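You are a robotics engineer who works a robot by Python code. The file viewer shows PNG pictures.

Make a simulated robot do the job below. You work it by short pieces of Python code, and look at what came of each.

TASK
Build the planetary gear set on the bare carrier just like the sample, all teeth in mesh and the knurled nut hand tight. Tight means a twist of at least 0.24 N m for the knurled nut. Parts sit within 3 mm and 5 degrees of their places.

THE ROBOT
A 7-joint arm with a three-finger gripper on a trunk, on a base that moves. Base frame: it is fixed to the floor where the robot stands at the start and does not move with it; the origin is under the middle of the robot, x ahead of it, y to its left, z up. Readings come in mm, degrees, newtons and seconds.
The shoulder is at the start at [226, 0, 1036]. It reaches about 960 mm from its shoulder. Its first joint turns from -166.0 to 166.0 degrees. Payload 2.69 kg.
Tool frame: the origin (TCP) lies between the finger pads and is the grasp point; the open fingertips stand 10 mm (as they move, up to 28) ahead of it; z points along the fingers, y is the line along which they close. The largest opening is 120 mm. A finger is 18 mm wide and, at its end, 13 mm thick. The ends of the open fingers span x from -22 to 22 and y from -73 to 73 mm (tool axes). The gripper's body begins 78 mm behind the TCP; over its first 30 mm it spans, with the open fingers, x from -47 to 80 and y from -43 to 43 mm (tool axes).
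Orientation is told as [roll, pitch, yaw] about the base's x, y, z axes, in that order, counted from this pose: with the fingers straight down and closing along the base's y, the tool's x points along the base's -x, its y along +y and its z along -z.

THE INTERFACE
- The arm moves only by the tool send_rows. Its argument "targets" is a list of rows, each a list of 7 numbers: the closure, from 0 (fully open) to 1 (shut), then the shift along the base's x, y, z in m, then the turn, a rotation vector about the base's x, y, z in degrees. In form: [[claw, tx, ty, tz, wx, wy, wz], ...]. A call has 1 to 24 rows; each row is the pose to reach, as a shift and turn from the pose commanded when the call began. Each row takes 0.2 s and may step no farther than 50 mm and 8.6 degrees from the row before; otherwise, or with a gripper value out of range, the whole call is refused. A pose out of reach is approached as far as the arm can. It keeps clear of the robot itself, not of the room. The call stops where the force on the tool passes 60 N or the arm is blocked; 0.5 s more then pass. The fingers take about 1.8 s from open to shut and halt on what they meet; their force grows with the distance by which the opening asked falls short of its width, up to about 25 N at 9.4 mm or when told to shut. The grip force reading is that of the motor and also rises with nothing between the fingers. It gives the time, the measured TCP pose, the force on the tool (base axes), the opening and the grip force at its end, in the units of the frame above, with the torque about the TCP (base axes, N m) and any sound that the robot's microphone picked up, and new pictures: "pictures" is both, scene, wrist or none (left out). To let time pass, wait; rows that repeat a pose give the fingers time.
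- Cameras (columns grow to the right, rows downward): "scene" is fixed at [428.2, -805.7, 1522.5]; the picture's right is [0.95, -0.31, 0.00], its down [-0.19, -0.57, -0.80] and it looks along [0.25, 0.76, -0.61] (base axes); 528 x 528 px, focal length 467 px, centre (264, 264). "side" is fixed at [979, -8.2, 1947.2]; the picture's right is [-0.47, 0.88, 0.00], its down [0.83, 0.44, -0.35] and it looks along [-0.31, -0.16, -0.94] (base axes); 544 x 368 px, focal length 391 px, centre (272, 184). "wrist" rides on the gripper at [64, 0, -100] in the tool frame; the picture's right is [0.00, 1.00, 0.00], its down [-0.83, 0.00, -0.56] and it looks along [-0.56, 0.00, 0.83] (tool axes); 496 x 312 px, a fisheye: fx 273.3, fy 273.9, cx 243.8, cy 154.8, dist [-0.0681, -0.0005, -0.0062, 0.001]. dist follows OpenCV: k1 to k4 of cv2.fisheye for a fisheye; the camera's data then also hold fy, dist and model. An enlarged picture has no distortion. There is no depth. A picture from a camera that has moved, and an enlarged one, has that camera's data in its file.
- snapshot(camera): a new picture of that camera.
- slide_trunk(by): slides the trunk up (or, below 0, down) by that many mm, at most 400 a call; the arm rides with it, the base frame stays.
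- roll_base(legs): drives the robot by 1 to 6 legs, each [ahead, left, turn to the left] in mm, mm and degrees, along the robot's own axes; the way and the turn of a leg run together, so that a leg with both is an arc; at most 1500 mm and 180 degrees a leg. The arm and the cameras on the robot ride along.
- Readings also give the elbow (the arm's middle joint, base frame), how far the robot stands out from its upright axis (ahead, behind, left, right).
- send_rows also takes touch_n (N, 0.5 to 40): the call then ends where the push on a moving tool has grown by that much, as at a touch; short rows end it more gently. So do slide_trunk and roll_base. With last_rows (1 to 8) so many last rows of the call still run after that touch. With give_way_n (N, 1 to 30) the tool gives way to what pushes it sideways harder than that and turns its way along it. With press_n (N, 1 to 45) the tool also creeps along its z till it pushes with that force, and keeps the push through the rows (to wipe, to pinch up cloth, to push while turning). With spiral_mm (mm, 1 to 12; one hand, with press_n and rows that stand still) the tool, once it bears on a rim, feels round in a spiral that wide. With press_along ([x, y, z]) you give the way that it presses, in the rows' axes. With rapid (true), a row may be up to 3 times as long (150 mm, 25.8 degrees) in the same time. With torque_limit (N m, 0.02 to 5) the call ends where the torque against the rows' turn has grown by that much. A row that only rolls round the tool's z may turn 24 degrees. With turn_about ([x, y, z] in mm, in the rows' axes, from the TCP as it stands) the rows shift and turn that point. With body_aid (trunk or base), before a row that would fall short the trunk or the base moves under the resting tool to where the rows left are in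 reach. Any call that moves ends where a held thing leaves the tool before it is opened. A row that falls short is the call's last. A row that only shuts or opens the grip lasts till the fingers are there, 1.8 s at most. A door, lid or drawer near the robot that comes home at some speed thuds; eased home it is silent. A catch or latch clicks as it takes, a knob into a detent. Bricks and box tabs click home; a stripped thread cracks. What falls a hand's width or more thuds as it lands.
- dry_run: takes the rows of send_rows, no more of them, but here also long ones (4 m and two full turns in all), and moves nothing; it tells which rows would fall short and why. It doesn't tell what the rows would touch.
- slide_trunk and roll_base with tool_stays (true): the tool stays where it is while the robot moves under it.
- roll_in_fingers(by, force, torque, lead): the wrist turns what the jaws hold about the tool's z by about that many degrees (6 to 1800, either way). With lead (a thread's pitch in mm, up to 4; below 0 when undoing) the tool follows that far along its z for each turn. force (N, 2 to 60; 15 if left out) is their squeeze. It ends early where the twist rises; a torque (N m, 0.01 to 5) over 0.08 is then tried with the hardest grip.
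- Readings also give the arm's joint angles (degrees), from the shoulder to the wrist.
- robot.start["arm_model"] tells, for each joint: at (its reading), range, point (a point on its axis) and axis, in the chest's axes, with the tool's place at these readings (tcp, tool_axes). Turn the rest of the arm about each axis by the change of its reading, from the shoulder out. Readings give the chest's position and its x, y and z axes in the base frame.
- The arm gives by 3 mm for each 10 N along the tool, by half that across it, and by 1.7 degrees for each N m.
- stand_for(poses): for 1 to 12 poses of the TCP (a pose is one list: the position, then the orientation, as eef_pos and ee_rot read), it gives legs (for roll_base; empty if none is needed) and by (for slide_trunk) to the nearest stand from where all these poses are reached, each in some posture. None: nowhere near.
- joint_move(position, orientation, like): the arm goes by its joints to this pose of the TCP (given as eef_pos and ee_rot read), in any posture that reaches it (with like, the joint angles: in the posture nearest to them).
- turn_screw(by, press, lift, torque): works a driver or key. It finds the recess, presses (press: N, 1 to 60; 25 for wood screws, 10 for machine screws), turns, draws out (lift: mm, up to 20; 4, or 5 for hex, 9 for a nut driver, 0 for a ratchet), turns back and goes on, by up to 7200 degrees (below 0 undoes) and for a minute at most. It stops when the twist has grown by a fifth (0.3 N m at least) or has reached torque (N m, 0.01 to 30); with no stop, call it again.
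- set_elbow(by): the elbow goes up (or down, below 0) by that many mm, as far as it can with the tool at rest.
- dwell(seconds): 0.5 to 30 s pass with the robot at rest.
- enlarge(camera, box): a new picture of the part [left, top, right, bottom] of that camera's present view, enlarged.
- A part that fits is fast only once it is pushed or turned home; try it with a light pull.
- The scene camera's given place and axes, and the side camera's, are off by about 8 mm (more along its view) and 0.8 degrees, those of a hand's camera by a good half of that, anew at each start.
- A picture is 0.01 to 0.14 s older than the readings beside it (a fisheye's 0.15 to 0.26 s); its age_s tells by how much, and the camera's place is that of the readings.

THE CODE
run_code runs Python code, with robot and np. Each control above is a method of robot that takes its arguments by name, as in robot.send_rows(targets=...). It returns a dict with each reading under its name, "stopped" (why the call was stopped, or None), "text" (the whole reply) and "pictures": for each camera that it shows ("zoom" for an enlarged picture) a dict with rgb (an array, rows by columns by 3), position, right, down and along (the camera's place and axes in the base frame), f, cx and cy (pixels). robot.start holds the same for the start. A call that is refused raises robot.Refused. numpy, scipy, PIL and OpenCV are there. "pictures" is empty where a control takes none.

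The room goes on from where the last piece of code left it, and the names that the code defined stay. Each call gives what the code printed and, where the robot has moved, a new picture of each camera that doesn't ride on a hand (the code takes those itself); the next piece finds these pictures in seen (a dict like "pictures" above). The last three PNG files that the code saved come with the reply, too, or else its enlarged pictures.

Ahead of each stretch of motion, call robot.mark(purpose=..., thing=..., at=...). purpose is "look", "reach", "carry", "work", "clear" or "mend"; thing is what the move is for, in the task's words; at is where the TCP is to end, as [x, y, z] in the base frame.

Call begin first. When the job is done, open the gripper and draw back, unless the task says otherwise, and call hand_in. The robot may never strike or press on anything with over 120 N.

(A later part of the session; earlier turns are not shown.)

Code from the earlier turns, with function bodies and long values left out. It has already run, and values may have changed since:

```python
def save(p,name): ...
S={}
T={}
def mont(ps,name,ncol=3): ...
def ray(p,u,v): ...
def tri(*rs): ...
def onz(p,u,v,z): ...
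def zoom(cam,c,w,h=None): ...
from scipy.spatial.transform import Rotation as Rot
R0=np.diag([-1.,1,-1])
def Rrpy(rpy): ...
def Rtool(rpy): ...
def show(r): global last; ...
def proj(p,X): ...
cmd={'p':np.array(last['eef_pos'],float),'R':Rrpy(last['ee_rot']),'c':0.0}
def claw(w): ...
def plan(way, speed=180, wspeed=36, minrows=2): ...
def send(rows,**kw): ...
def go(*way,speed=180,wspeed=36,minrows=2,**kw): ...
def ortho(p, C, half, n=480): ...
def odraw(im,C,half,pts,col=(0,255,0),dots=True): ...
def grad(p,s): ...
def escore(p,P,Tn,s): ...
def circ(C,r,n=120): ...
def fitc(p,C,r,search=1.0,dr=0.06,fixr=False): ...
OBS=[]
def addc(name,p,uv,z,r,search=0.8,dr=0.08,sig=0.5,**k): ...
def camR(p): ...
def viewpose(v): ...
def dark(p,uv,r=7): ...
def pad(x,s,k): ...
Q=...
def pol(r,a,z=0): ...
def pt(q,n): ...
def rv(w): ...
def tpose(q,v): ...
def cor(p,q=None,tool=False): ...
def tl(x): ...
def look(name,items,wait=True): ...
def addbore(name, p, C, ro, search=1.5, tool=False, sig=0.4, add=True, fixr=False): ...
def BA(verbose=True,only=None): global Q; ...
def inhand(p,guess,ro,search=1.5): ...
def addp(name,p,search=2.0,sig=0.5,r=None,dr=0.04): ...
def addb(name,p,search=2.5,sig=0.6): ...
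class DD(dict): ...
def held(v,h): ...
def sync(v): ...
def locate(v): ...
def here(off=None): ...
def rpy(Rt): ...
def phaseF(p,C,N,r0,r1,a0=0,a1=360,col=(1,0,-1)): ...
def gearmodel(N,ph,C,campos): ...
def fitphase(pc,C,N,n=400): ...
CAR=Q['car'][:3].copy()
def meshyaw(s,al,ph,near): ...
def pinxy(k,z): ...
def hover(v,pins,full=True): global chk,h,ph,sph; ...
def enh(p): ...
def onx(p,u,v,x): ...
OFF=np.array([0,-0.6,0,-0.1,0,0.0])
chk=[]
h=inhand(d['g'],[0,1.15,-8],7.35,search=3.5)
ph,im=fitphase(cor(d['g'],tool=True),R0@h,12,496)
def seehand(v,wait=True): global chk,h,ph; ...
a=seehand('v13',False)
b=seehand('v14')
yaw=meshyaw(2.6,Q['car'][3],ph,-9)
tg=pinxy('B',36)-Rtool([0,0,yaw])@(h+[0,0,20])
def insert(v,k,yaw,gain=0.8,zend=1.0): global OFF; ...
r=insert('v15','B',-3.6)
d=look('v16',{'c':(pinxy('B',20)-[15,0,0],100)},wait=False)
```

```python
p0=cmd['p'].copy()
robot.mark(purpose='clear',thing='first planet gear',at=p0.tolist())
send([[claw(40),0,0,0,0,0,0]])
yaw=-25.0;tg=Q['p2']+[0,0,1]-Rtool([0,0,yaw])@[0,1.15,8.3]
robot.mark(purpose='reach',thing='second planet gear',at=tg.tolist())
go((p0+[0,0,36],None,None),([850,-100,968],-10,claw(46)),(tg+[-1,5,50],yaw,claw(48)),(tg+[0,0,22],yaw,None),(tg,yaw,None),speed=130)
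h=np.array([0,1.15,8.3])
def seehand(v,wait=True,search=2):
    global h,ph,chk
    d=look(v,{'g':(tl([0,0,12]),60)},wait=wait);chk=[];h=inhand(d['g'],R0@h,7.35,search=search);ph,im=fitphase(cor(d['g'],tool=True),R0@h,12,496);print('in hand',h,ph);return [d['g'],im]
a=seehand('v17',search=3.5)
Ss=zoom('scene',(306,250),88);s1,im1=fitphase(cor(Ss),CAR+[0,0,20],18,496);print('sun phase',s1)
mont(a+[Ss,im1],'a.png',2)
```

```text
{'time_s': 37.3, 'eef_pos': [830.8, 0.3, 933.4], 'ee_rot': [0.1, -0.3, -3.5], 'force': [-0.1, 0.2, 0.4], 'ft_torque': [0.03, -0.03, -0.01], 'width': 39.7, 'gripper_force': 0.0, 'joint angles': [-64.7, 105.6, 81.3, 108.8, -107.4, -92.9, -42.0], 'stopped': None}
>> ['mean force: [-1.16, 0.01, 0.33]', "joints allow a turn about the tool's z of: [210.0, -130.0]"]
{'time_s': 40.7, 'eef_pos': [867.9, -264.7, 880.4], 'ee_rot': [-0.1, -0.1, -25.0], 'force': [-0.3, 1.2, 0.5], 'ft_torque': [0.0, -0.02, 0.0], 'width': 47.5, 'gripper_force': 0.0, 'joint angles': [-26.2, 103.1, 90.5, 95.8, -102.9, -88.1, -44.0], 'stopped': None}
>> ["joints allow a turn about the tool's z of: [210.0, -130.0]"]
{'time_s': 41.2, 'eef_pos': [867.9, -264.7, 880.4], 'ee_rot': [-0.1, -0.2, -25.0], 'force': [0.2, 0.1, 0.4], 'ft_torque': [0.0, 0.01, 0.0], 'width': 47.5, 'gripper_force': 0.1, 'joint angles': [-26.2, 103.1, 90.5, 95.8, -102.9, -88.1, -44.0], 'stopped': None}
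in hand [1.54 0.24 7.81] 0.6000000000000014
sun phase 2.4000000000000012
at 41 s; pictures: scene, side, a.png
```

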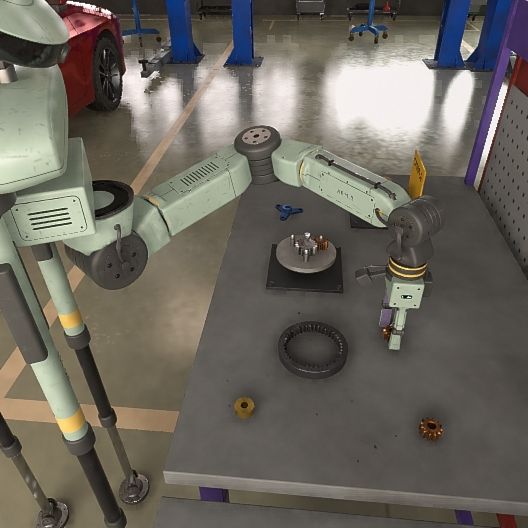

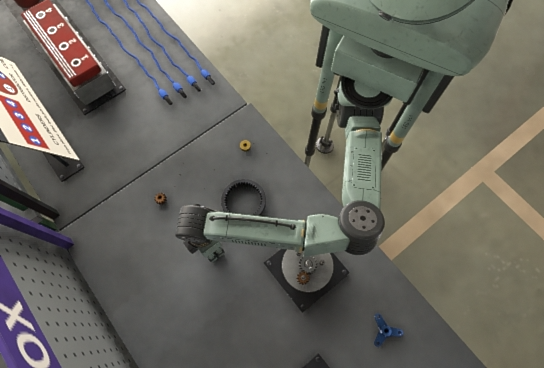

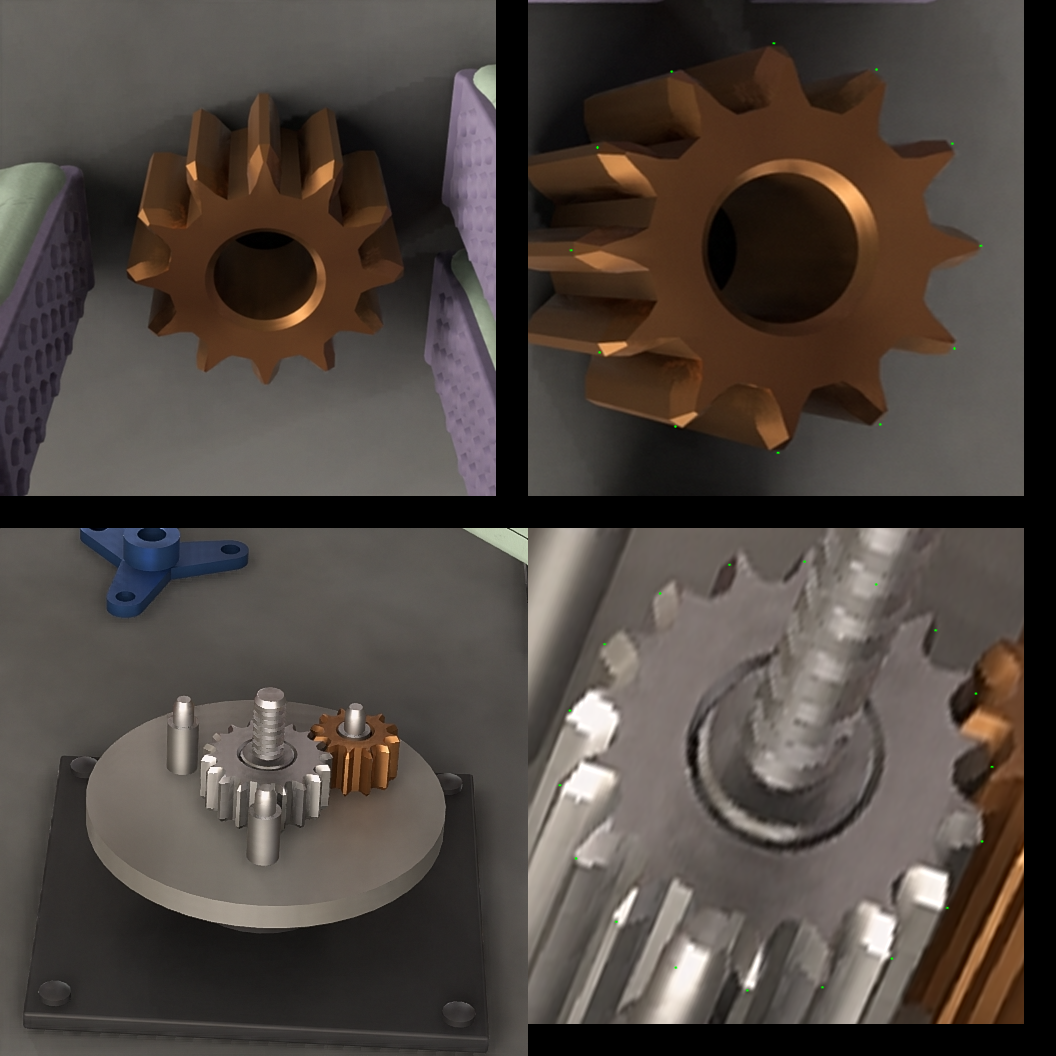

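```python
tg=cmd['p']+Rtool([0,0,-25])@[1.8,-0.7,-0.5]
robot.mark(purpose='reach',thing='second planet gear',at=tg.tolist())
dl=(tg-cmd['p'])/1000
send([[claw(43),*dl,0,0,0],[claw(38),*dl,0,0,0],[1.0,*dl,0,0,0]])
a=seehand('v18',False)
yaw=meshyaw(3.0,Q['car'][3]+120,ph,-39)
tg=pinxy('A',36)-Rtool([0,0,yaw])@(h+[0,0,20])
robot.mark(purpose='carry',thing='second planet gear',at=tg.tolist())
print(cmd['p'],here()[0],yaw);cmd['p']=(cmd['p']+here()[0])/2
r=go((cmd['p']+[0,0,14],None,None),([822,-130,960],None,None),([795,-40,988],yaw,None),(tg+[4,-8,18],yaw,None),(tg,yaw,None),speed=80)
if not r['stopped']:
    d=hover('v19','C')
    print('off',held('v19',h+[0,0,20])-pinxy('A',0),'mesh yaw',meshyaw(sph,Q['car'][3]+120,ph,-39),cmd['p'],tpose(Q,'v19')[0])
```

```text
{'time_s': 42.5, 'eef_pos': [867.0, -264.5, 879.9], 'ee_rot': [-0.1, -0.2, -25.0], 'force': [0.2, -0.6, -0.1], 'ft_torque': [0.03, 0.02, 0.0], 'width': 32.2, 'gripper_force': 25.1, 'joint angles': [-26.5, 103.1, 90.4, 96.4, -102.9, -88.0, -44.2], 'stopped': None}
>> ['mean force: [-0.18, -0.14, 0.07]', "joints allow a turn about the tool's z of: [210.0, -130.0]"]
in hand [-0.56  1.07  7.8 ] 0.5000000000000013
[ 864.31 -264.66  880.12] [ 867.12 -264.89  878.14] -34.255393418491394
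{'time_s': 47.6, 'eef_pos': [769.4, 28.3, 967.6], 'ee_rot': [-0.1, -0.2, -34.3], 'force': [0.0, 0.1, -0.6], 'ft_torque': [-0.04, 0.02, -0.01], 'width': 32.2, 'gripper_force': 24.7, 'joint angles': [-73.9, 102.2, 71.2, 116.9, -109.7, -100.6, -12.1], 'stopped': None}
>> ["joints allow a turn about the tool's z of: [180.0, -90.0]"]
{'time_s': 48.1, 'eef_pos': [770.2, 27.3, 967.3], 'ee_rot': [-0.1, -0.1, -34.3], 'force': [0.3, 0.6, -1.3], 'ft_torque': [-0.04, -0.02, -0.01], 'width': 32.2, 'gripper_force': 24.9, 'joint angles': [-73.8, 102.2, 71.3, 116.9, -109.7, -100.6, -12.2], 'stopped': None}
in hand [-0.45  1.06  7.61] 0.5000000000000013
pinC [775.99 -35.   931.94] [-1.73  1.98  0.  ] 2.38
stud [791.62  -2.14 947.94] [-1.18  0.49  0.  ] 4.95
plate [791.56  -2.08 901.33] [-1.24  0.55  0.  ] 67.78
v19 [ 0.46 -0.19  0.57 -0.63  0.01  0.3 ] res [-0.23  1.35  0.94  0.15 -8.3  -1.29  1.3  -1.14 -1.61]
sun phase 2.4000000000000012 tool [ -0.63  -0.32 -34.02]
off [-0.35  1.95 38.83] mesh yaw -33.35539341849142 [769.53  27.03 965.13] [769.33  29.26 967.78]
at 48 s; pictures: scene, side, a.png, b.png
```

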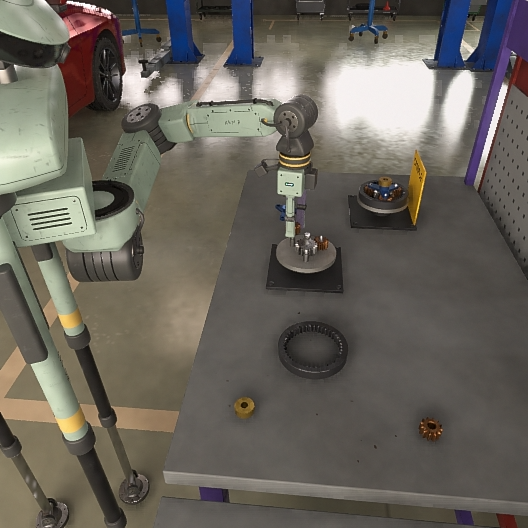

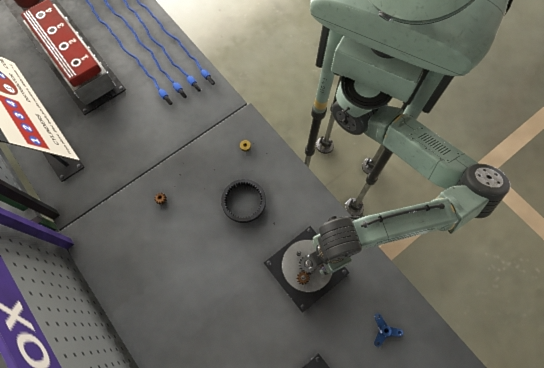

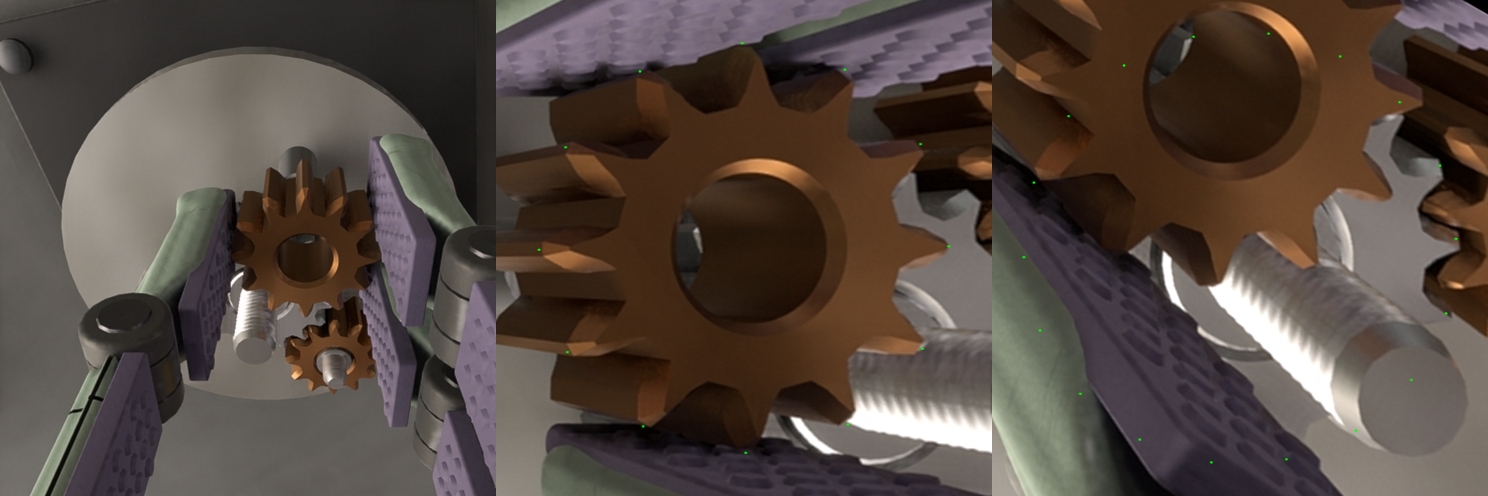

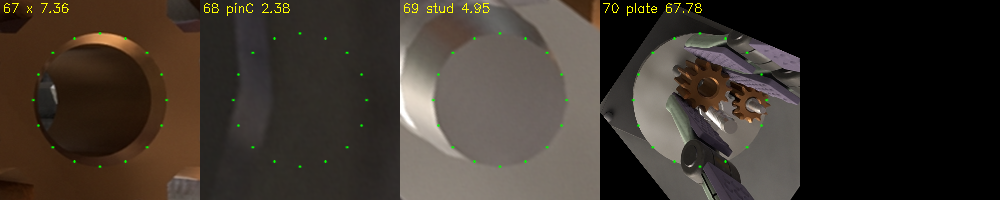

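```python
del OBS[67]
print([(o['n'],o['p'].get('view')) for o in OBS[-3:]])
d=look('v19',{'pinB':(pt(Q,'pinB'),35)});chk=[];Q['v19']=OFF.copy();addp('pinB',d['pinB']);locate('v19')
e=held('v19',h+[0,0,20])-pinxy('A',0);print('off',e,rpy(tpose(Q,'v19')[1]))
mont(chk,'b.png')
if np.abs(Q['v19'][3:]).max()<0.25 and np.hypot(*e[:2])<3:
    r=insert('v19','A',-34.6,gain=0.7)
    d=look('v20',{'c':(pinxy('A',20)+[8,-8,0],100)},wait=False)
    mont([d['c'],zoom('scene',(304,244),70)],'a.png',2)
```

```text
[('pinC', 'v19'), ('stud', 'v19'), ('plate', 'v19')]
pinB [828.74   2.03 931.94] [-1.34  0.54  0.  ] 2.5
v19 [ 0.71 -0.33 -0.94 -1.32  0.06  0.38] res [-0.14  1.89  1.13  0.3  -1.82 -0.95  3.12 -1.04 -0.44 -0.23 -0.2  -0.29]
off [-0.13  1.48 37.32] [ -1.23  -0.66 -33.93]
at 48 s; pictures: b.png
```

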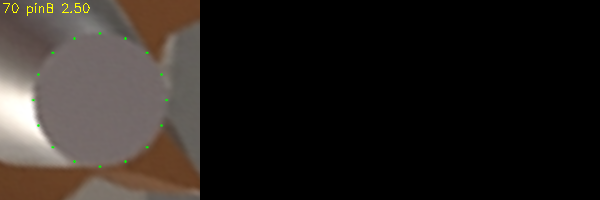

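```python
def drop(n,v): OBS[:]=[o for o in OBS if not(o['n']==n and o['p'].get('view')==v)]
drop('pinC','v19');locate('v19')
e=held('v19',h+[0,0,20])-pinxy('A',0);print('off',e,rpy(tpose(Q,'v19')[1]))
if np.abs(Q['v19'][3:]).max()<0.25 and np.hypot(*e[:2])<3:
    r=insert('v19','A',-34.6,gain=0.7)
    d=look('v20',{'c':(pinxy('A',20)+[8,-8,0],100)},wait=False)
    mont([d['c'],zoom('scene',(304,244),70)],'a.png',2)
```

```text
v19 [ 1.17 -0.82 -0.81 -0.03 -0.04 -0.06] res [ 0.36 -0.38 -0.76 -0.02  0.52 -0.18 -0.25  0.19 -0.19]
off [ 0.39  1.61 37.46] [ -0.11  -0.02 -34.38]
{'time_s': 50.3, 'eef_pos': [766.7, 27.5, 950.5], 'ee_rot': [-0.1, -0.2, -34.3], 'force': [0.3, 0.3, 0.1], 'ft_torque': [-0.02, 0.0, 0.0], 'width': 32.2, 'gripper_force': 25.0, 'joint angles': [-74.1, 100.7, 72.6, 118.6, -108.0, -99.7, -13.0], 'stopped': "stopped in row 9: the force on the tool changed by as much as was asked; the commanded pose now lies on the row's line, as far along as the tool got"}
>> ["joints allow a turn about the tool's z of: [180.0, -110.0]", "stopped in row 9: the force on the tool changed by as much as was asked; the commanded pose now lies on the row's line, as far along as the tool got"]
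gear bottom - pin foot [-1.44 -0.66 20.41] [ -0.13  -0.06 -34.36]
at 50 s; pictures: scene, side, a.png
```

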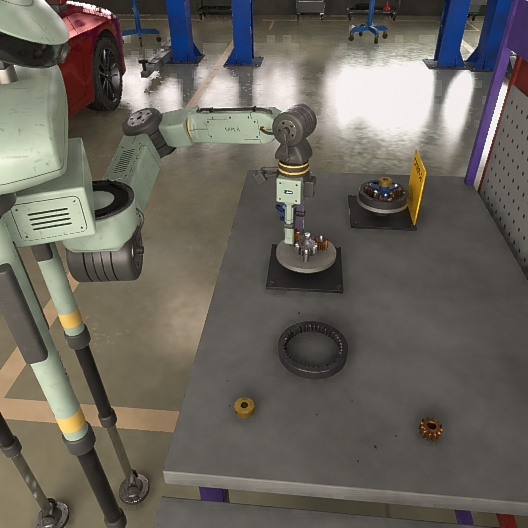

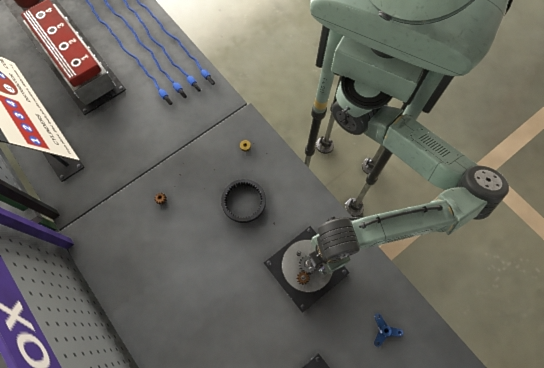

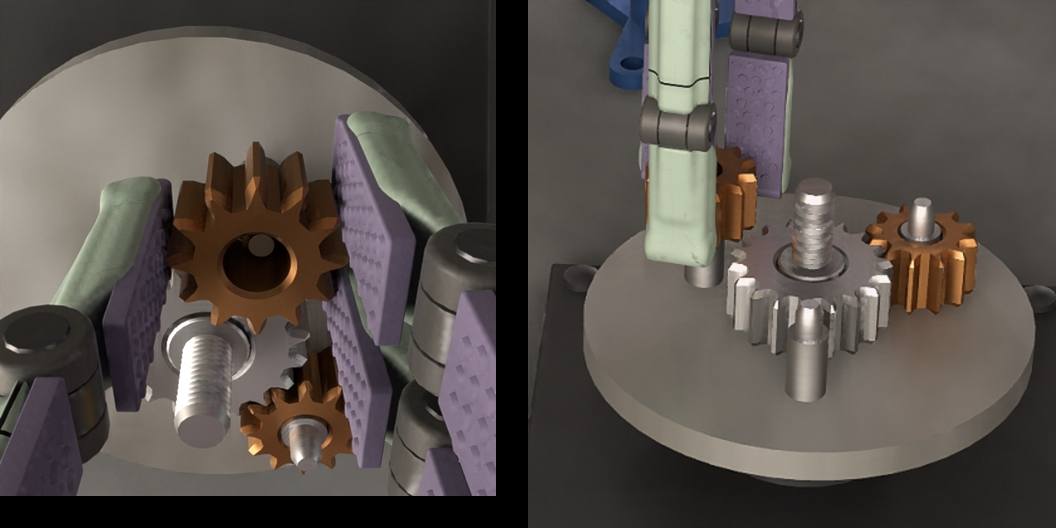

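```python
def relook(v,names,wait=True):
    global chk,h
    d=look(v,{'g':(tl([0,0,12]),60),**{n:(pt(Q,n),150 if n=='plate' else 35) for n in names}},wait=wait)
    chk=[];h=inhand(d['g'],R0@h,7.35,search=1);print('in hand',h);Q[v]=OFF.copy()
    for n in names: addp(n,d[n],sig=0.8 if n=='plate' else 0.5)
    locate(v);mont(chk,'b.png',5)
relook('v21',['pinA','pinB','stud','plate'],wait=False)
print('off',held('v21',h+[0,0,20])-pinxy('A',0),rpy(tpose(Q,'v21')[1]))
```

```text
in hand [-0.51  1.07  7.68]
pinA [770.72  27.07 931.94] [ 0.13 -0.54  0.  ] 2.52
pinB [829.82   1.17 931.94] [-0.27 -0.31  0.  ] 2.48
stud [792.72  -2.91 947.94] [-0.08 -0.28  0.  ] 4.92
plate [792.82  -2.97 901.33] [ 0.02 -0.34  0.  ] 67.65
v21 [ 0.7  -0.06 -0.12 -0.04 -0.06 -0.08] res [ 0.04 -0.13 -0.74 -0.28  0.31  0.02  0.21 -0.14 -1.1  -0.08  0.28 -0.07]
off [-1.85  0.07 21.03] [ -0.12  -0.09 -34.38]
at 50 s; pictures: b.png
```

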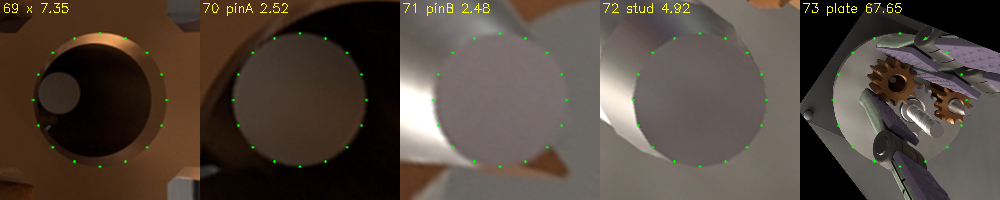

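```python
OFF=Q['v21'].copy();t,R=tpose(Q,'v21');cmd.update(p=t.copy(),R=Rot.from_matrix(R@R0))
robot.mark(purpose='carry',thing='second planet gear',at=(t+[1.7,0,-20]).tolist())
rows=[[1,0.0017,0,z/1000,0,0,0] for z in (0.2,-0.5,-2,-4,-7,-10.5,-14,-17,-19,-20)]
r=send(rows,touch_n=7)
t,R=here();print('gear bottom - pin foot',t+R@(h+[0,0,20])-pinxy('A',0),rpy(R))
d=look('v22',{'c':(pinxy('A',20)+[8,-8,0],100)},wait=False)
mont([d['c'],zoom('scene',(304,244),70)],'a.png',2)
```

```text
{'time_s': 52.8, 'eef_pos': [769.7, 27.2, 931.7], 'ee_rot': [-0.1, -0.2, -34.3], 'force': [0.4, 0.8, -1.4], 'ft_torque': [0.0, -0.01, 0.04], 'width': 32.2, 'gripper_force': 25.3, 'joint angles': [-73.9, 99.0, 74.6, 119.4, -105.6, -98.6, -13.2], 'stopped': None}
>> ["joints allow a turn about the tool's z of: [180.0, -130.0]"]
gear bottom - pin foot [0.89 1.28 1.33] [ -0.01  -0.08 -34.39]
at 53 s; pictures: scene, side, a.png
```

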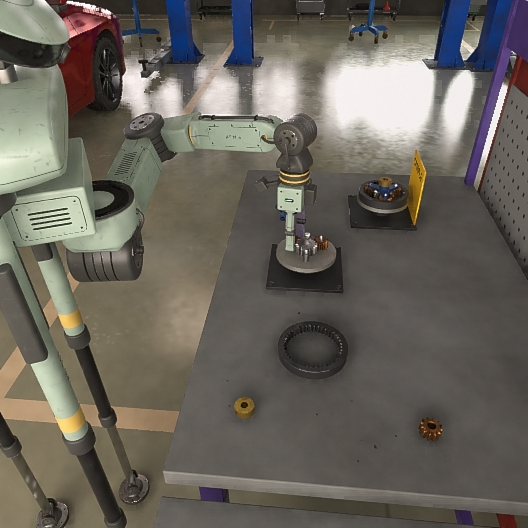

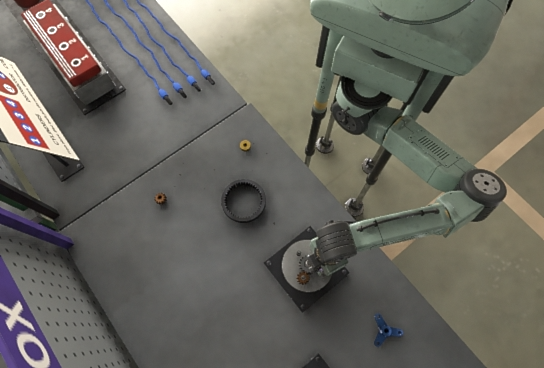

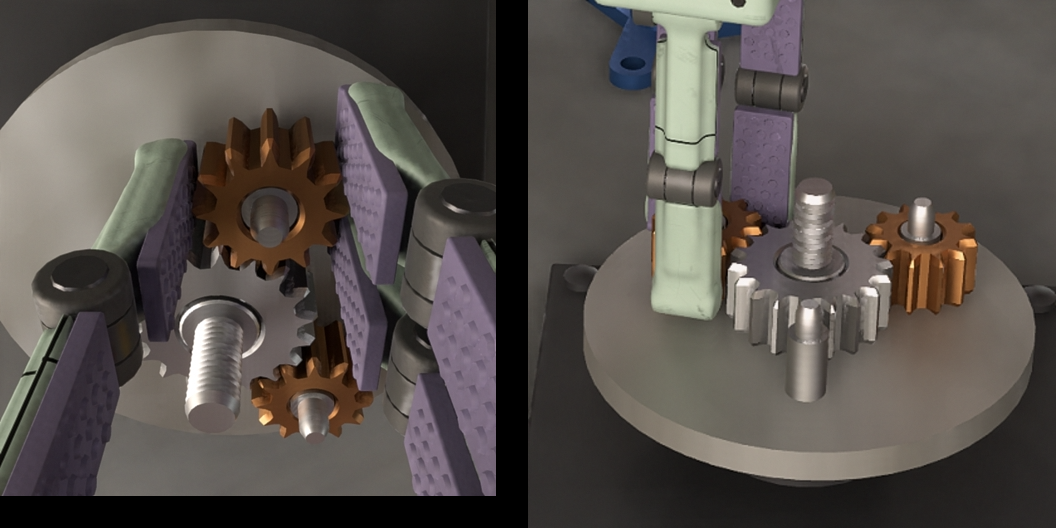

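```python
p0=cmd['p'].copy()
robot.mark(purpose='clear',thing='second planet gear',at=p0.tolist())
send([[claw(40),0,0,0,0,0,0]])
yaw=-71.7;tg=Q['p3']+[0,0,1]-Rtool([0,0,yaw])@[0.4,1.1,9.0]
robot.mark(purpose='reach',thing='third planet gear',at=tg.tolist())
go((p0+[0,0,50],None,None),([782,-110,985],-45,claw(46)),(tg+[-1,10,55],yaw,claw(48)),(tg+[0,0,24],yaw,None),(tg,yaw,None),speed=150)
h=np.array([0.4,1.1,9.0])
a=seehand('v23',search=4)
Ts=zoom('side',(307,265),90);s1,im1=fitphase(cor(Ts),CAR+[0,0,20],18,496);print('sun phase',s1)
mont(a+[Ts,im1],'a.png',2)
```

```text
{'time_s': 53.3, 'eef_pos': [769.8, 27.1, 931.9], 'ee_rot': [-0.1, -0.2, -34.3], 'force': [0.3, 0.4, -0.3], 'ft_torque': [-0.01, 0.0, 0.0], 'width': 39.6, 'gripper_force': 0.0, 'joint angles': [-73.9, 99.0, 74.6, 119.4, -105.6, -98.6, -13.2], 'stopped': None}
>> ['mean force: [-0.06, -0.03, -0.68]', "joints allow a turn about the tool's z of: [180.0, -130.0]"]
{'time_s': 58.0, 'eef_pos': [812.4, -468.4, 880.1], 'ee_rot': [0.4, 0.2, -72.0], 'force': [0.4, 0.0, 1.2], 'ft_torque': [0.01, 0.01, -0.01], 'width': 46.3, 'gripper_force': 0.0, 'joint angles': [3.3, 103.2, 94.0, 79.4, -103.2, -88.8, -9.8], 'stopped': None}
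>> ["joints allow a turn about the tool's z of: [180.0, -170.0]"]
{'time_s': 58.5, 'eef_pos': [812.5, -468.3, 880.0], 'ee_rot': [0.4, 0.1, -72.0], 'force': [-1.0, 0.5, 0.0], 'ft_torque': [0.0, 0.03, 0.01], 'width': 46.3, 'gripper_force': 0.1, 'joint angles': [3.3, 103.2, 93.9, 79.5, -103.2, -88.7, -9.8], 'stopped': None}
in hand [0.13 2.21 8.76] 0.10000000000000142
sun phase 3.0000000000000013
at 58 s; pictures: scene, side, a.png
```

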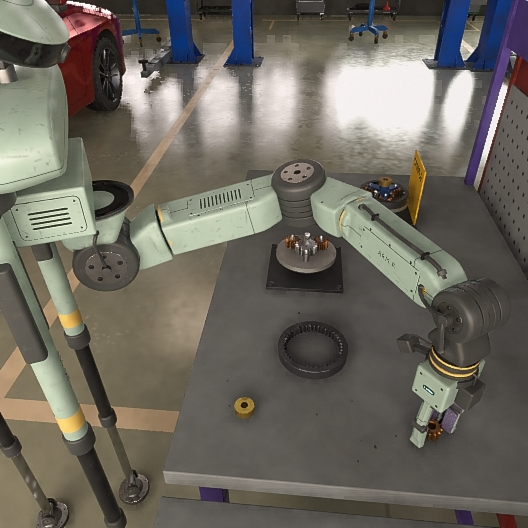

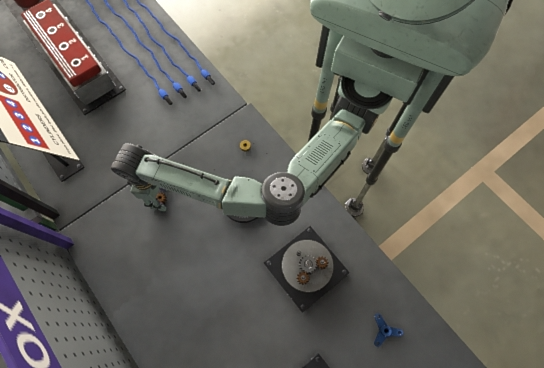

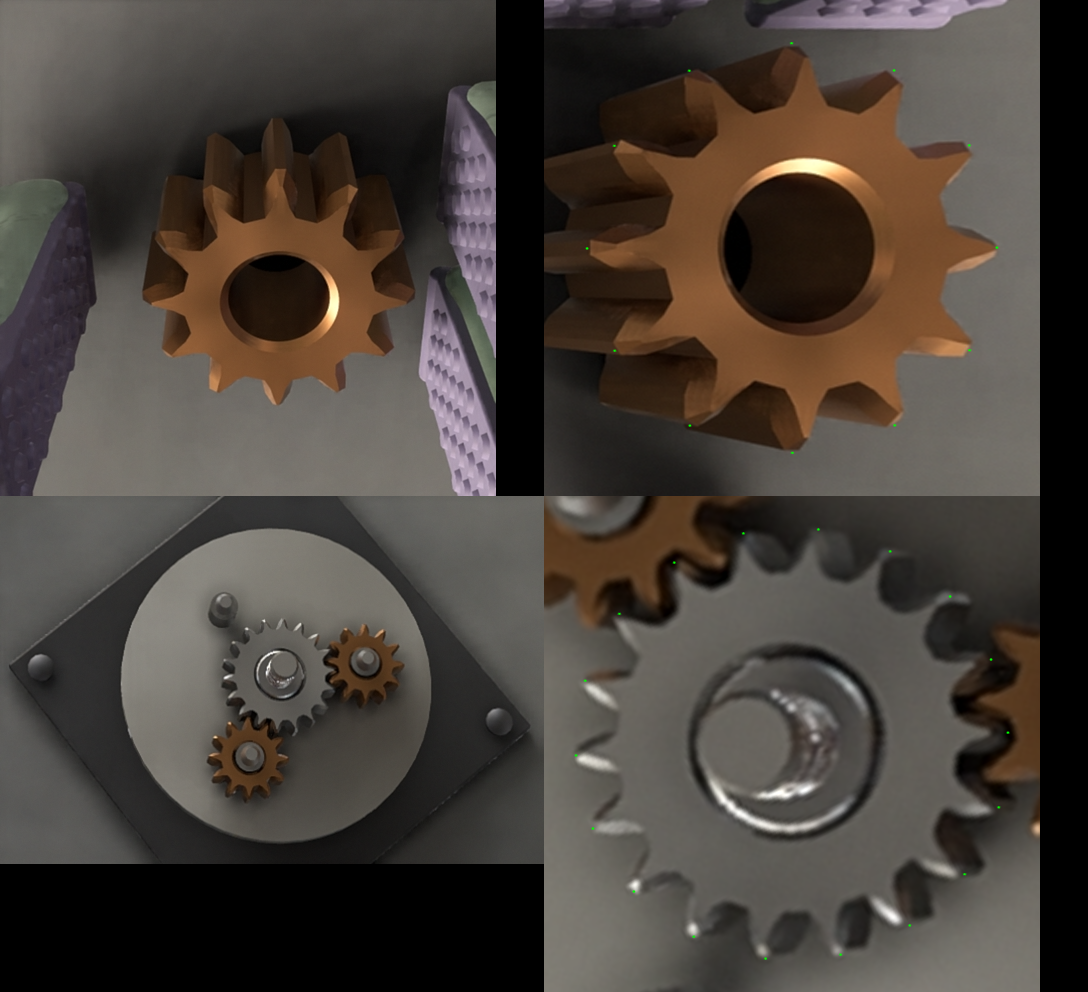

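```python
tg=cmd['p']+Rtool([0,0,-72])@[-0.3,1.0,0]
robot.mark(purpose='reach',thing='third planet gear',at=tg.tolist())
dl=(tg-cmd['p'])/1000
send([[claw(42),*dl,0,0,0],[1.0,*dl,0,0,0]])
a=seehand('v24',False)
yaw=meshyaw(3.0,Q['car'][3]+240,ph,-129)
tg=pinxy('C',34)-Rtool([0,0,yaw])@(h+[0,0,20])
robot.mark(purpose='carry',thing='third planet gear',at=tg.tolist())
print(cmd['p'],here()[0],yaw);cmd['p']=(cmd['p']+here()[0])/2
r=go((cmd['p']+[0,0,14],None,None),([803,-330,940],-92,None),([786,-120,974],-118,None),(tg+[1,-14,9],yaw,None),(tg,yaw,None),speed=105)
if not r['stopped']:
    d=hover('v25','AB')
    print('off',held('v25',h+[0,0,20])-pinxy('C',0),'mesh yaw',meshyaw(sph,Q['car'][3]+240,ph,-129),cmd['p'],tpose(Q,'v25')[0])
```

```text
{'time_s': 59.7, 'eef_pos': [813.8, -469.8, 880.1], 'ee_rot': [0.3, 0.1, -72.0], 'force': [1.2, -0.2, 0.2], 'ft_torque': [0.0, -0.02, 0.01], 'width': 32.2, 'gripper_force': 25.0, 'joint angles': [3.2, 103.1, 93.9, 79.3, -103.2, -88.8, -9.6], 'stopped': None}
>> ["joints allow a turn about the tool's z of: [180.0, -170.0]"]
in hand [-0.14  1.16  9.  ] -0.09999999999999876
[ 814.72 -469.89  880.44] [ 814.55 -468.77  880.28] -123.65539341849137
{'time_s': 64.7, 'eef_pos': [777.0, -37.0, 964.8], 'ee_rot': [0.4, 0.0, -123.6], 'force': [-0.9, -0.6, -0.8], 'ft_torque': [-0.02, 0.05, -0.03], 'width': 32.2, 'gripper_force': 24.7, 'joint angles': [-65.9, 104.8, 72.7, 117.7, -111.3, -97.5, 68.4], 'stopped': None}
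>> ["joints allow a turn about the tool's z of: [100.0, -100.0]"]
{'time_s': 65.2, 'eef_pos': [777.1, -37.2, 965.0], 'ee_rot': [0.4, 0.0, -123.6], 'force': [0.0, -1.0, -0.9], 'ft_torque': [0.02, 0.01, 0.0], 'width': 32.2, 'gripper_force': 25.1, 'joint angles': [-65.8, 104.8, 72.7, 117.7, -111.3, -97.5, 68.4], 'stopped': None}
in hand [-0.15  1.14  9.06] -0.09999999999999876
pinA [771.75  29.37 931.94] [1.16 1.76 0.  ] 2.51
pinB [831.15   3.2  931.94] [1.06 1.72 0.  ] 2.52
stud [793.53  -0.74 947.94] [0.73 1.89 0.  ] 5.3
plate [793.95  -1.05 901.33] [1.15 1.57 0.  ] 67.97
v25 [-0.19 -1.88 -0.05  0.03  0.13 -0.01] res [-0.57  0.18 -0.22 -0.05  0.37 -0.29  3.8  -1.   -3.54 -0.32 -0.48 -0.04]
sun phase 2.9000000000000012 tool [   0.21   -0.11 -123.61]
off [ 0.67 -0.85 33.88] mesh yaw -123.5053934184914 [776.84 -36.2  964.33] [777.48 -36.96 964.27]
at 65 s; pictures: scene, side, a.png, b.png
```

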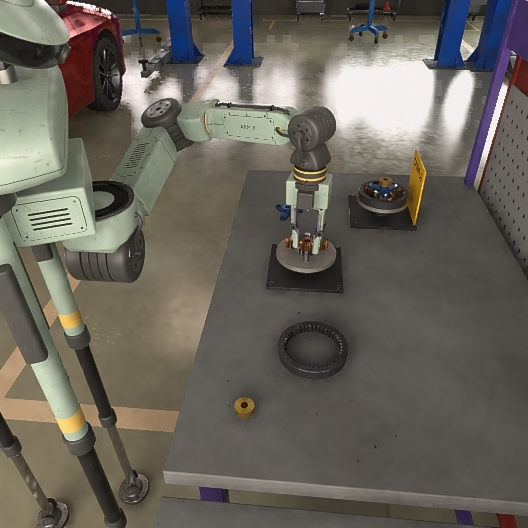

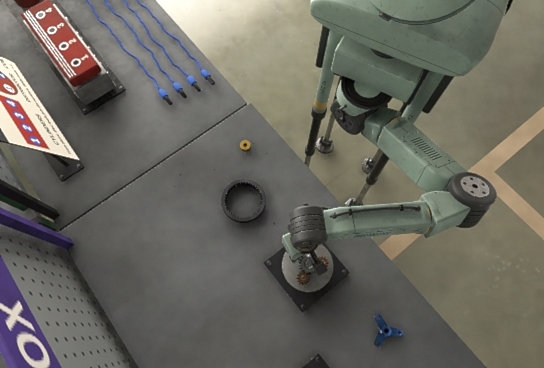

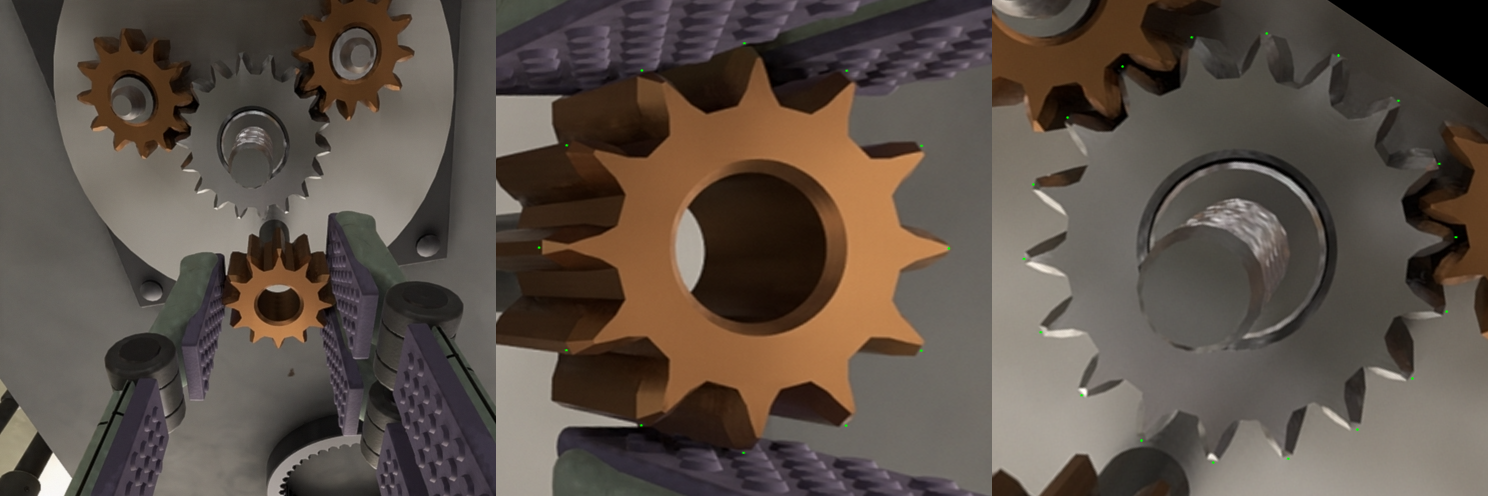

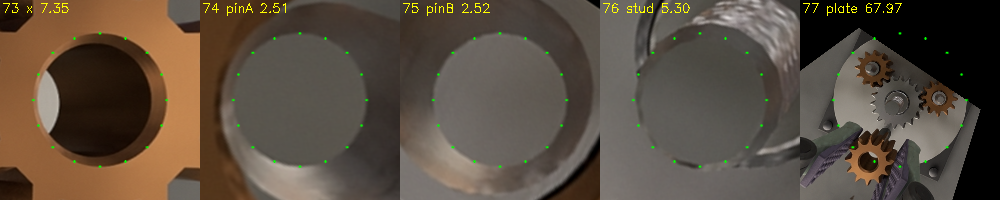

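```python
drop('stud','v25');locate('v25');print(held('v25',h+[0,0,20])-pinxy('C',0))
r=insert('v25','C',-124.0,gain=0.6)
d=look('v26',{'c':(pinxy('C',20)+[5,10,0],100)},wait=False)
mont([d['c'],zoom('scene',(304,244),70)],'a.png',2)
```

```text
v25 [-0.29 -1.86 -0.02  0.01  0.   -0.01] res [ 0.    0.04 -0.22  0.07  0.06 -0.33 -0.44 -0.44 -0.09]
[ 0.64 -0.84 33.92]
{'time_s': 67.9, 'eef_pos': [776.3, -37.3, 932.2], 'ee_rot': [0.2, -0.1, -124.1], 'force': [-1.4, 0.1, 0.4], 'ft_torque': [0.0, 0.04, 0.0], 'width': 32.2, 'gripper_force': 25.0, 'joint angles': [-65.9, 102.1, 75.7, 119.8, -107.6, -95.8, 68.1], 'stopped': None}
>> ["joints allow a turn about the tool's z of: [100.0, -130.0]"]
gear bottom - pin foot [ 1.25 -2.14  3.22] [   0.31   -0.06 -124.08]
at 68 s; pictures: scene, side, a.png
```

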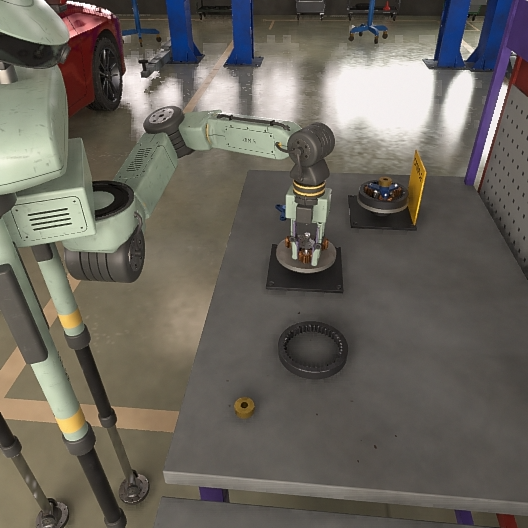

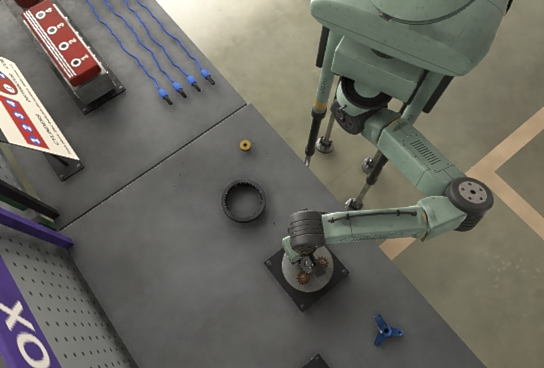

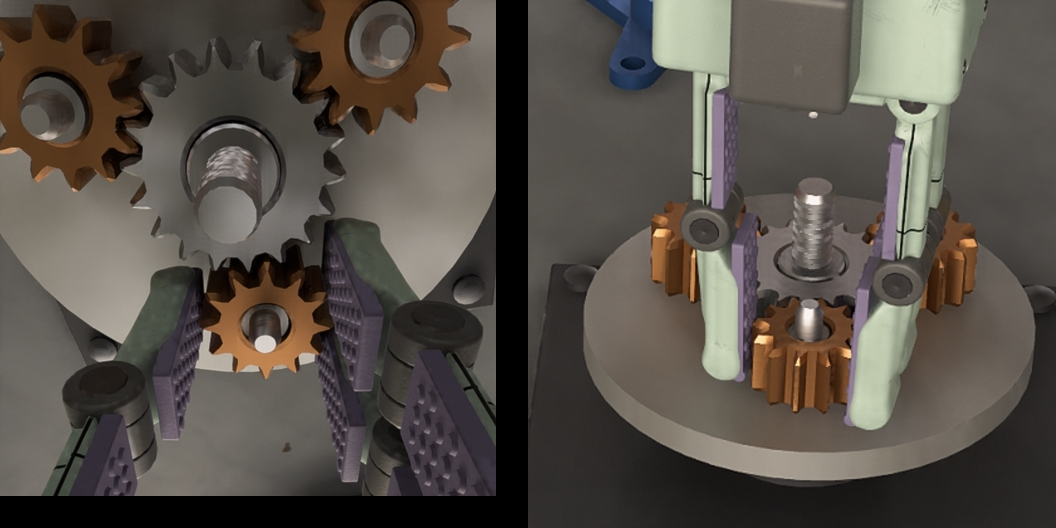

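```python
BA(only=['wrist','scene','side','car','spi','rad','ring','nut'])
CAR=Q['car'][:3].copy()
pc=cor(T['ring']);C=Q['ring'].copy()
for a0 in range(0,360,60): print(a0,phaseF(pc,C,42,52.5,54.8,a0,a0+60,col=(1,1,1)))
mont([ortho(pc,C,70,900),ortho(cor(S['ring']),C,70,900)],'a.png',2)
```

```text
code16:53: RuntimeWarning: invalid value encountered in sqrt
  Q=un(o.x);sd_=un(np.sqrt(np.diag(np.linalg.pinv(o.jac.T@o.jac))))
tool v0 side [  17.    -42.03 -130.47] [7.59 3.46]
cost 65.44665132162412 423
wrist [ 0.68 -0.55  3.5   0.04 -0.16  0.43 -0.08] +- [0.37 0.25 0.05 0.09 0.1  0.1  0.13]
scene [ 7.72  2.05 -7.99  0.65 -0.54  0.36  0.03] +- [2.12 2.21 1.74 0.07 0.11 0.07 0.15]
side [-7.14  4.56  3.13  0.04 -0.49  0.1   0.02] +- [2.33 2.24 2.13 0.12 0.11 0.11 0.15]
car [792.81  -2.16 901.75   6.31  37.49  30.61  46.65] +- [0.35 0.34 0.55 0.11 0.08 0.19 0.22]
spi [842.13 251.72 870.23  -8.56  12.13] +- [0.53 0.54 0.61 0.13 0.12]
rad [ 6.63  4.33 10.34  6.28  6.19 63.87  4.96  2.51 68.02] +- [0.11 0.07 0.09 0.14 0.19 0.23 0.04 0.02 0.19]
ring [ 706.41 -250.08  871.6 ] +- [0.67 0.71 0.68]
nut [ 548.31 -333.81  865.86] +- [0.87 0.99 0.84]
0 (np.float64(1.2), np.float64(7.3))
60 (np.float64(5.15), np.float64(20.0))
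120 (np.float64(4.87), np.float64(50.3))
180 (np.float64(4.34), np.float64(40.3))
240 (np.float64(4.1), np.float64(41.7))
300 (np.float64(3.63), np.float64(37.1))
at 68 s; pictures: a.png
```

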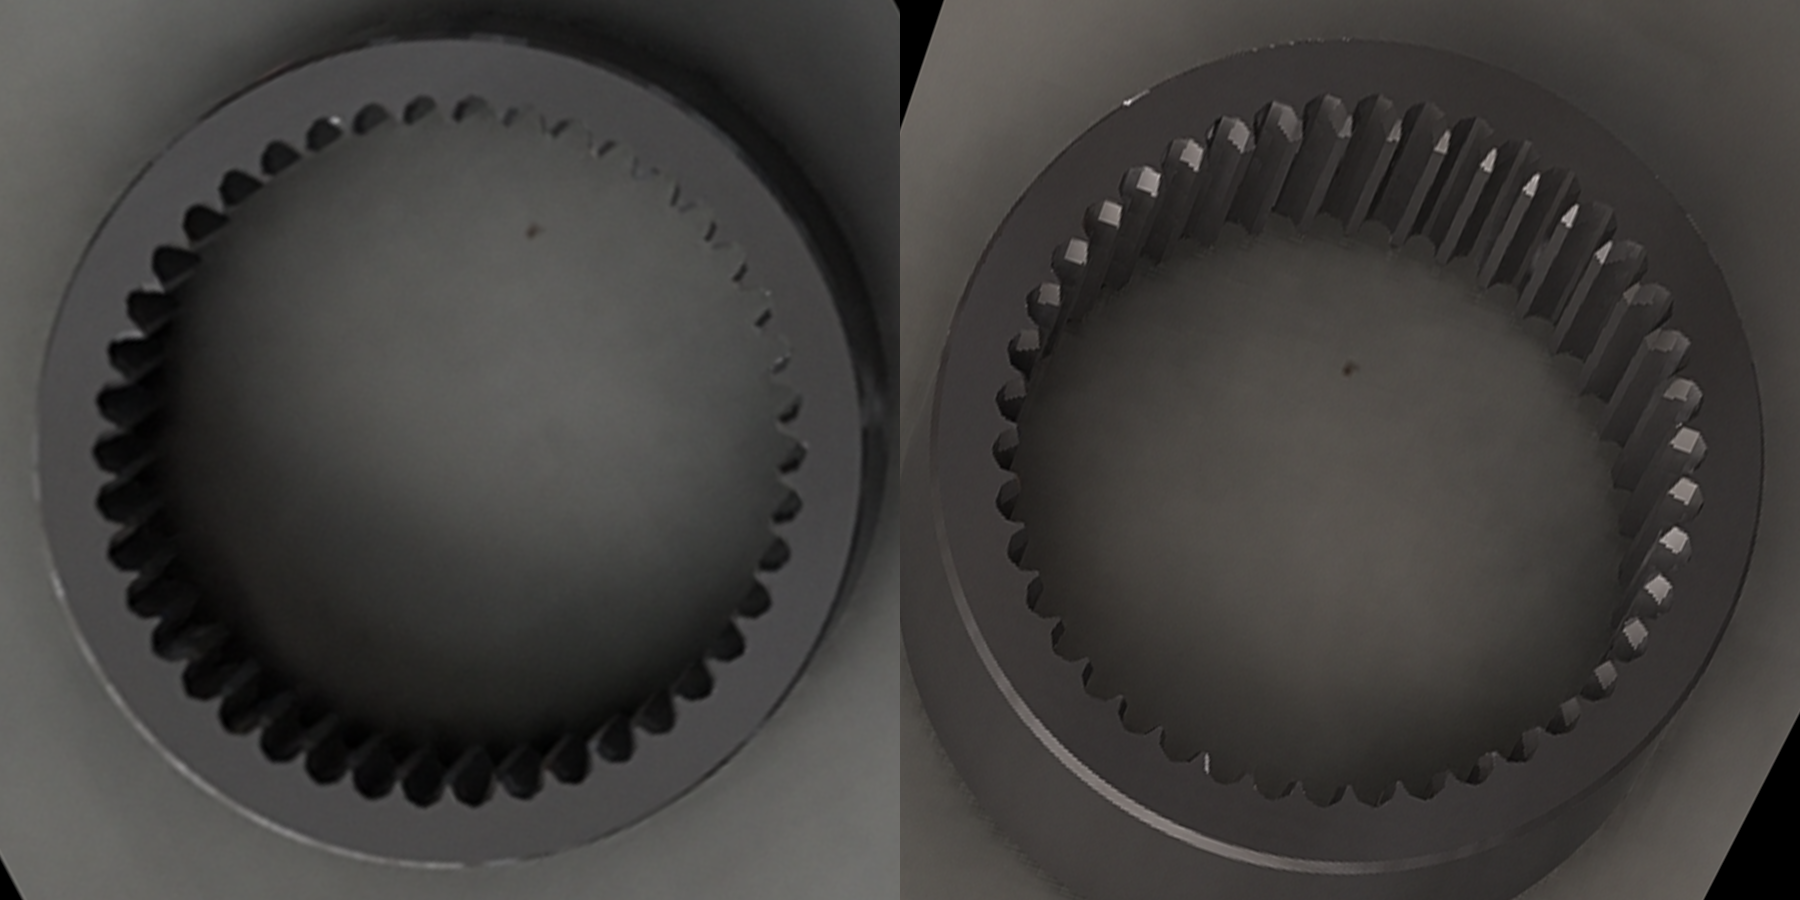

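```python
p0=cmd['p'].copy()
robot.mark(purpose='clear',thing='third planet gear',at=p0.tolist())
send([[claw(40),0,0,0,0,0,0]])
yaw=-137.2;tg=np.array([*Q['ring'][:2],871.6])-Rtool([0,0,yaw])@[0,-56.75,8.0]
robot.mark(purpose='reach',thing='ring gear',at=tg.tolist())
go((p0+[0,0,38],None,None),([765,-130,970],-129,claw(34)),(tg+[1,6,50],yaw,claw(30)),(tg+[0,0,24],yaw,None),(tg,yaw,None),speed=120)
d=look('v27',{'g':(tl([0,0,12]),70),'ring':(tl([0,-50,12]),150)})
Ts=zoom('side',(307,265),90)
pc=cor(d['g'],tool=True)
mont([d['g'],d['ring'],ortho(pc,[0,0,-8],30,496),d['full'],Ts,zoom('scene',(306,250),88)],'a.png')
```

```text
{'time_s': 68.7, 'eef_pos': [778.8, -36.6, 933.0], 'ee_rot': [0.2, -0.1, -124.1], 'force': [0.7, 0.0, -0.3], 'ft_torque': [-0.01, 0.0, 0.03], 'width': 39.5, 'gripper_force': 0.0, 'joint angles': [-65.8, 102.1, 75.8, 119.6, -107.6, -95.8, 68.2], 'stopped': None}
>> ['mean force: [-1.53, 0.91, -0.12]', "joints allow a turn about the tool's z of: [100.0, -130.0]"]
{'time_s': 72.4, 'eef_pos': [746.5, -292.9, 881.0], 'ee_rot': [0.3, 0.2, -137.4], 'force': [-0.2, 0.4, 0.0], 'ft_torque': [0.0, 0.01, 0.02], 'width': 29.1, 'gripper_force': 0.0, 'joint angles': [-27.6, 106.0, 87.6, 116.4, -105.0, -84.9, 49.2], 'stopped': None}
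>> ["joints allow a turn about the tool's z of: [120.0, -220.0]"]
{'time_s': 72.9, 'eef_pos': [746.4, -293.3, 881.2], 'ee_rot': [0.3, 0.1, -137.4], 'force': [-0.3, 0.6, -0.5], 'ft_torque': [0.0, -0.03, -0.04], 'width': 29.1, 'gripper_force': 0.1, 'joint angles': [-27.6, 106.0, 87.5, 116.4, -105.0, -84.9, 49.2], 'stopped': None}
at 73 s; pictures: scene, side, a.png
```

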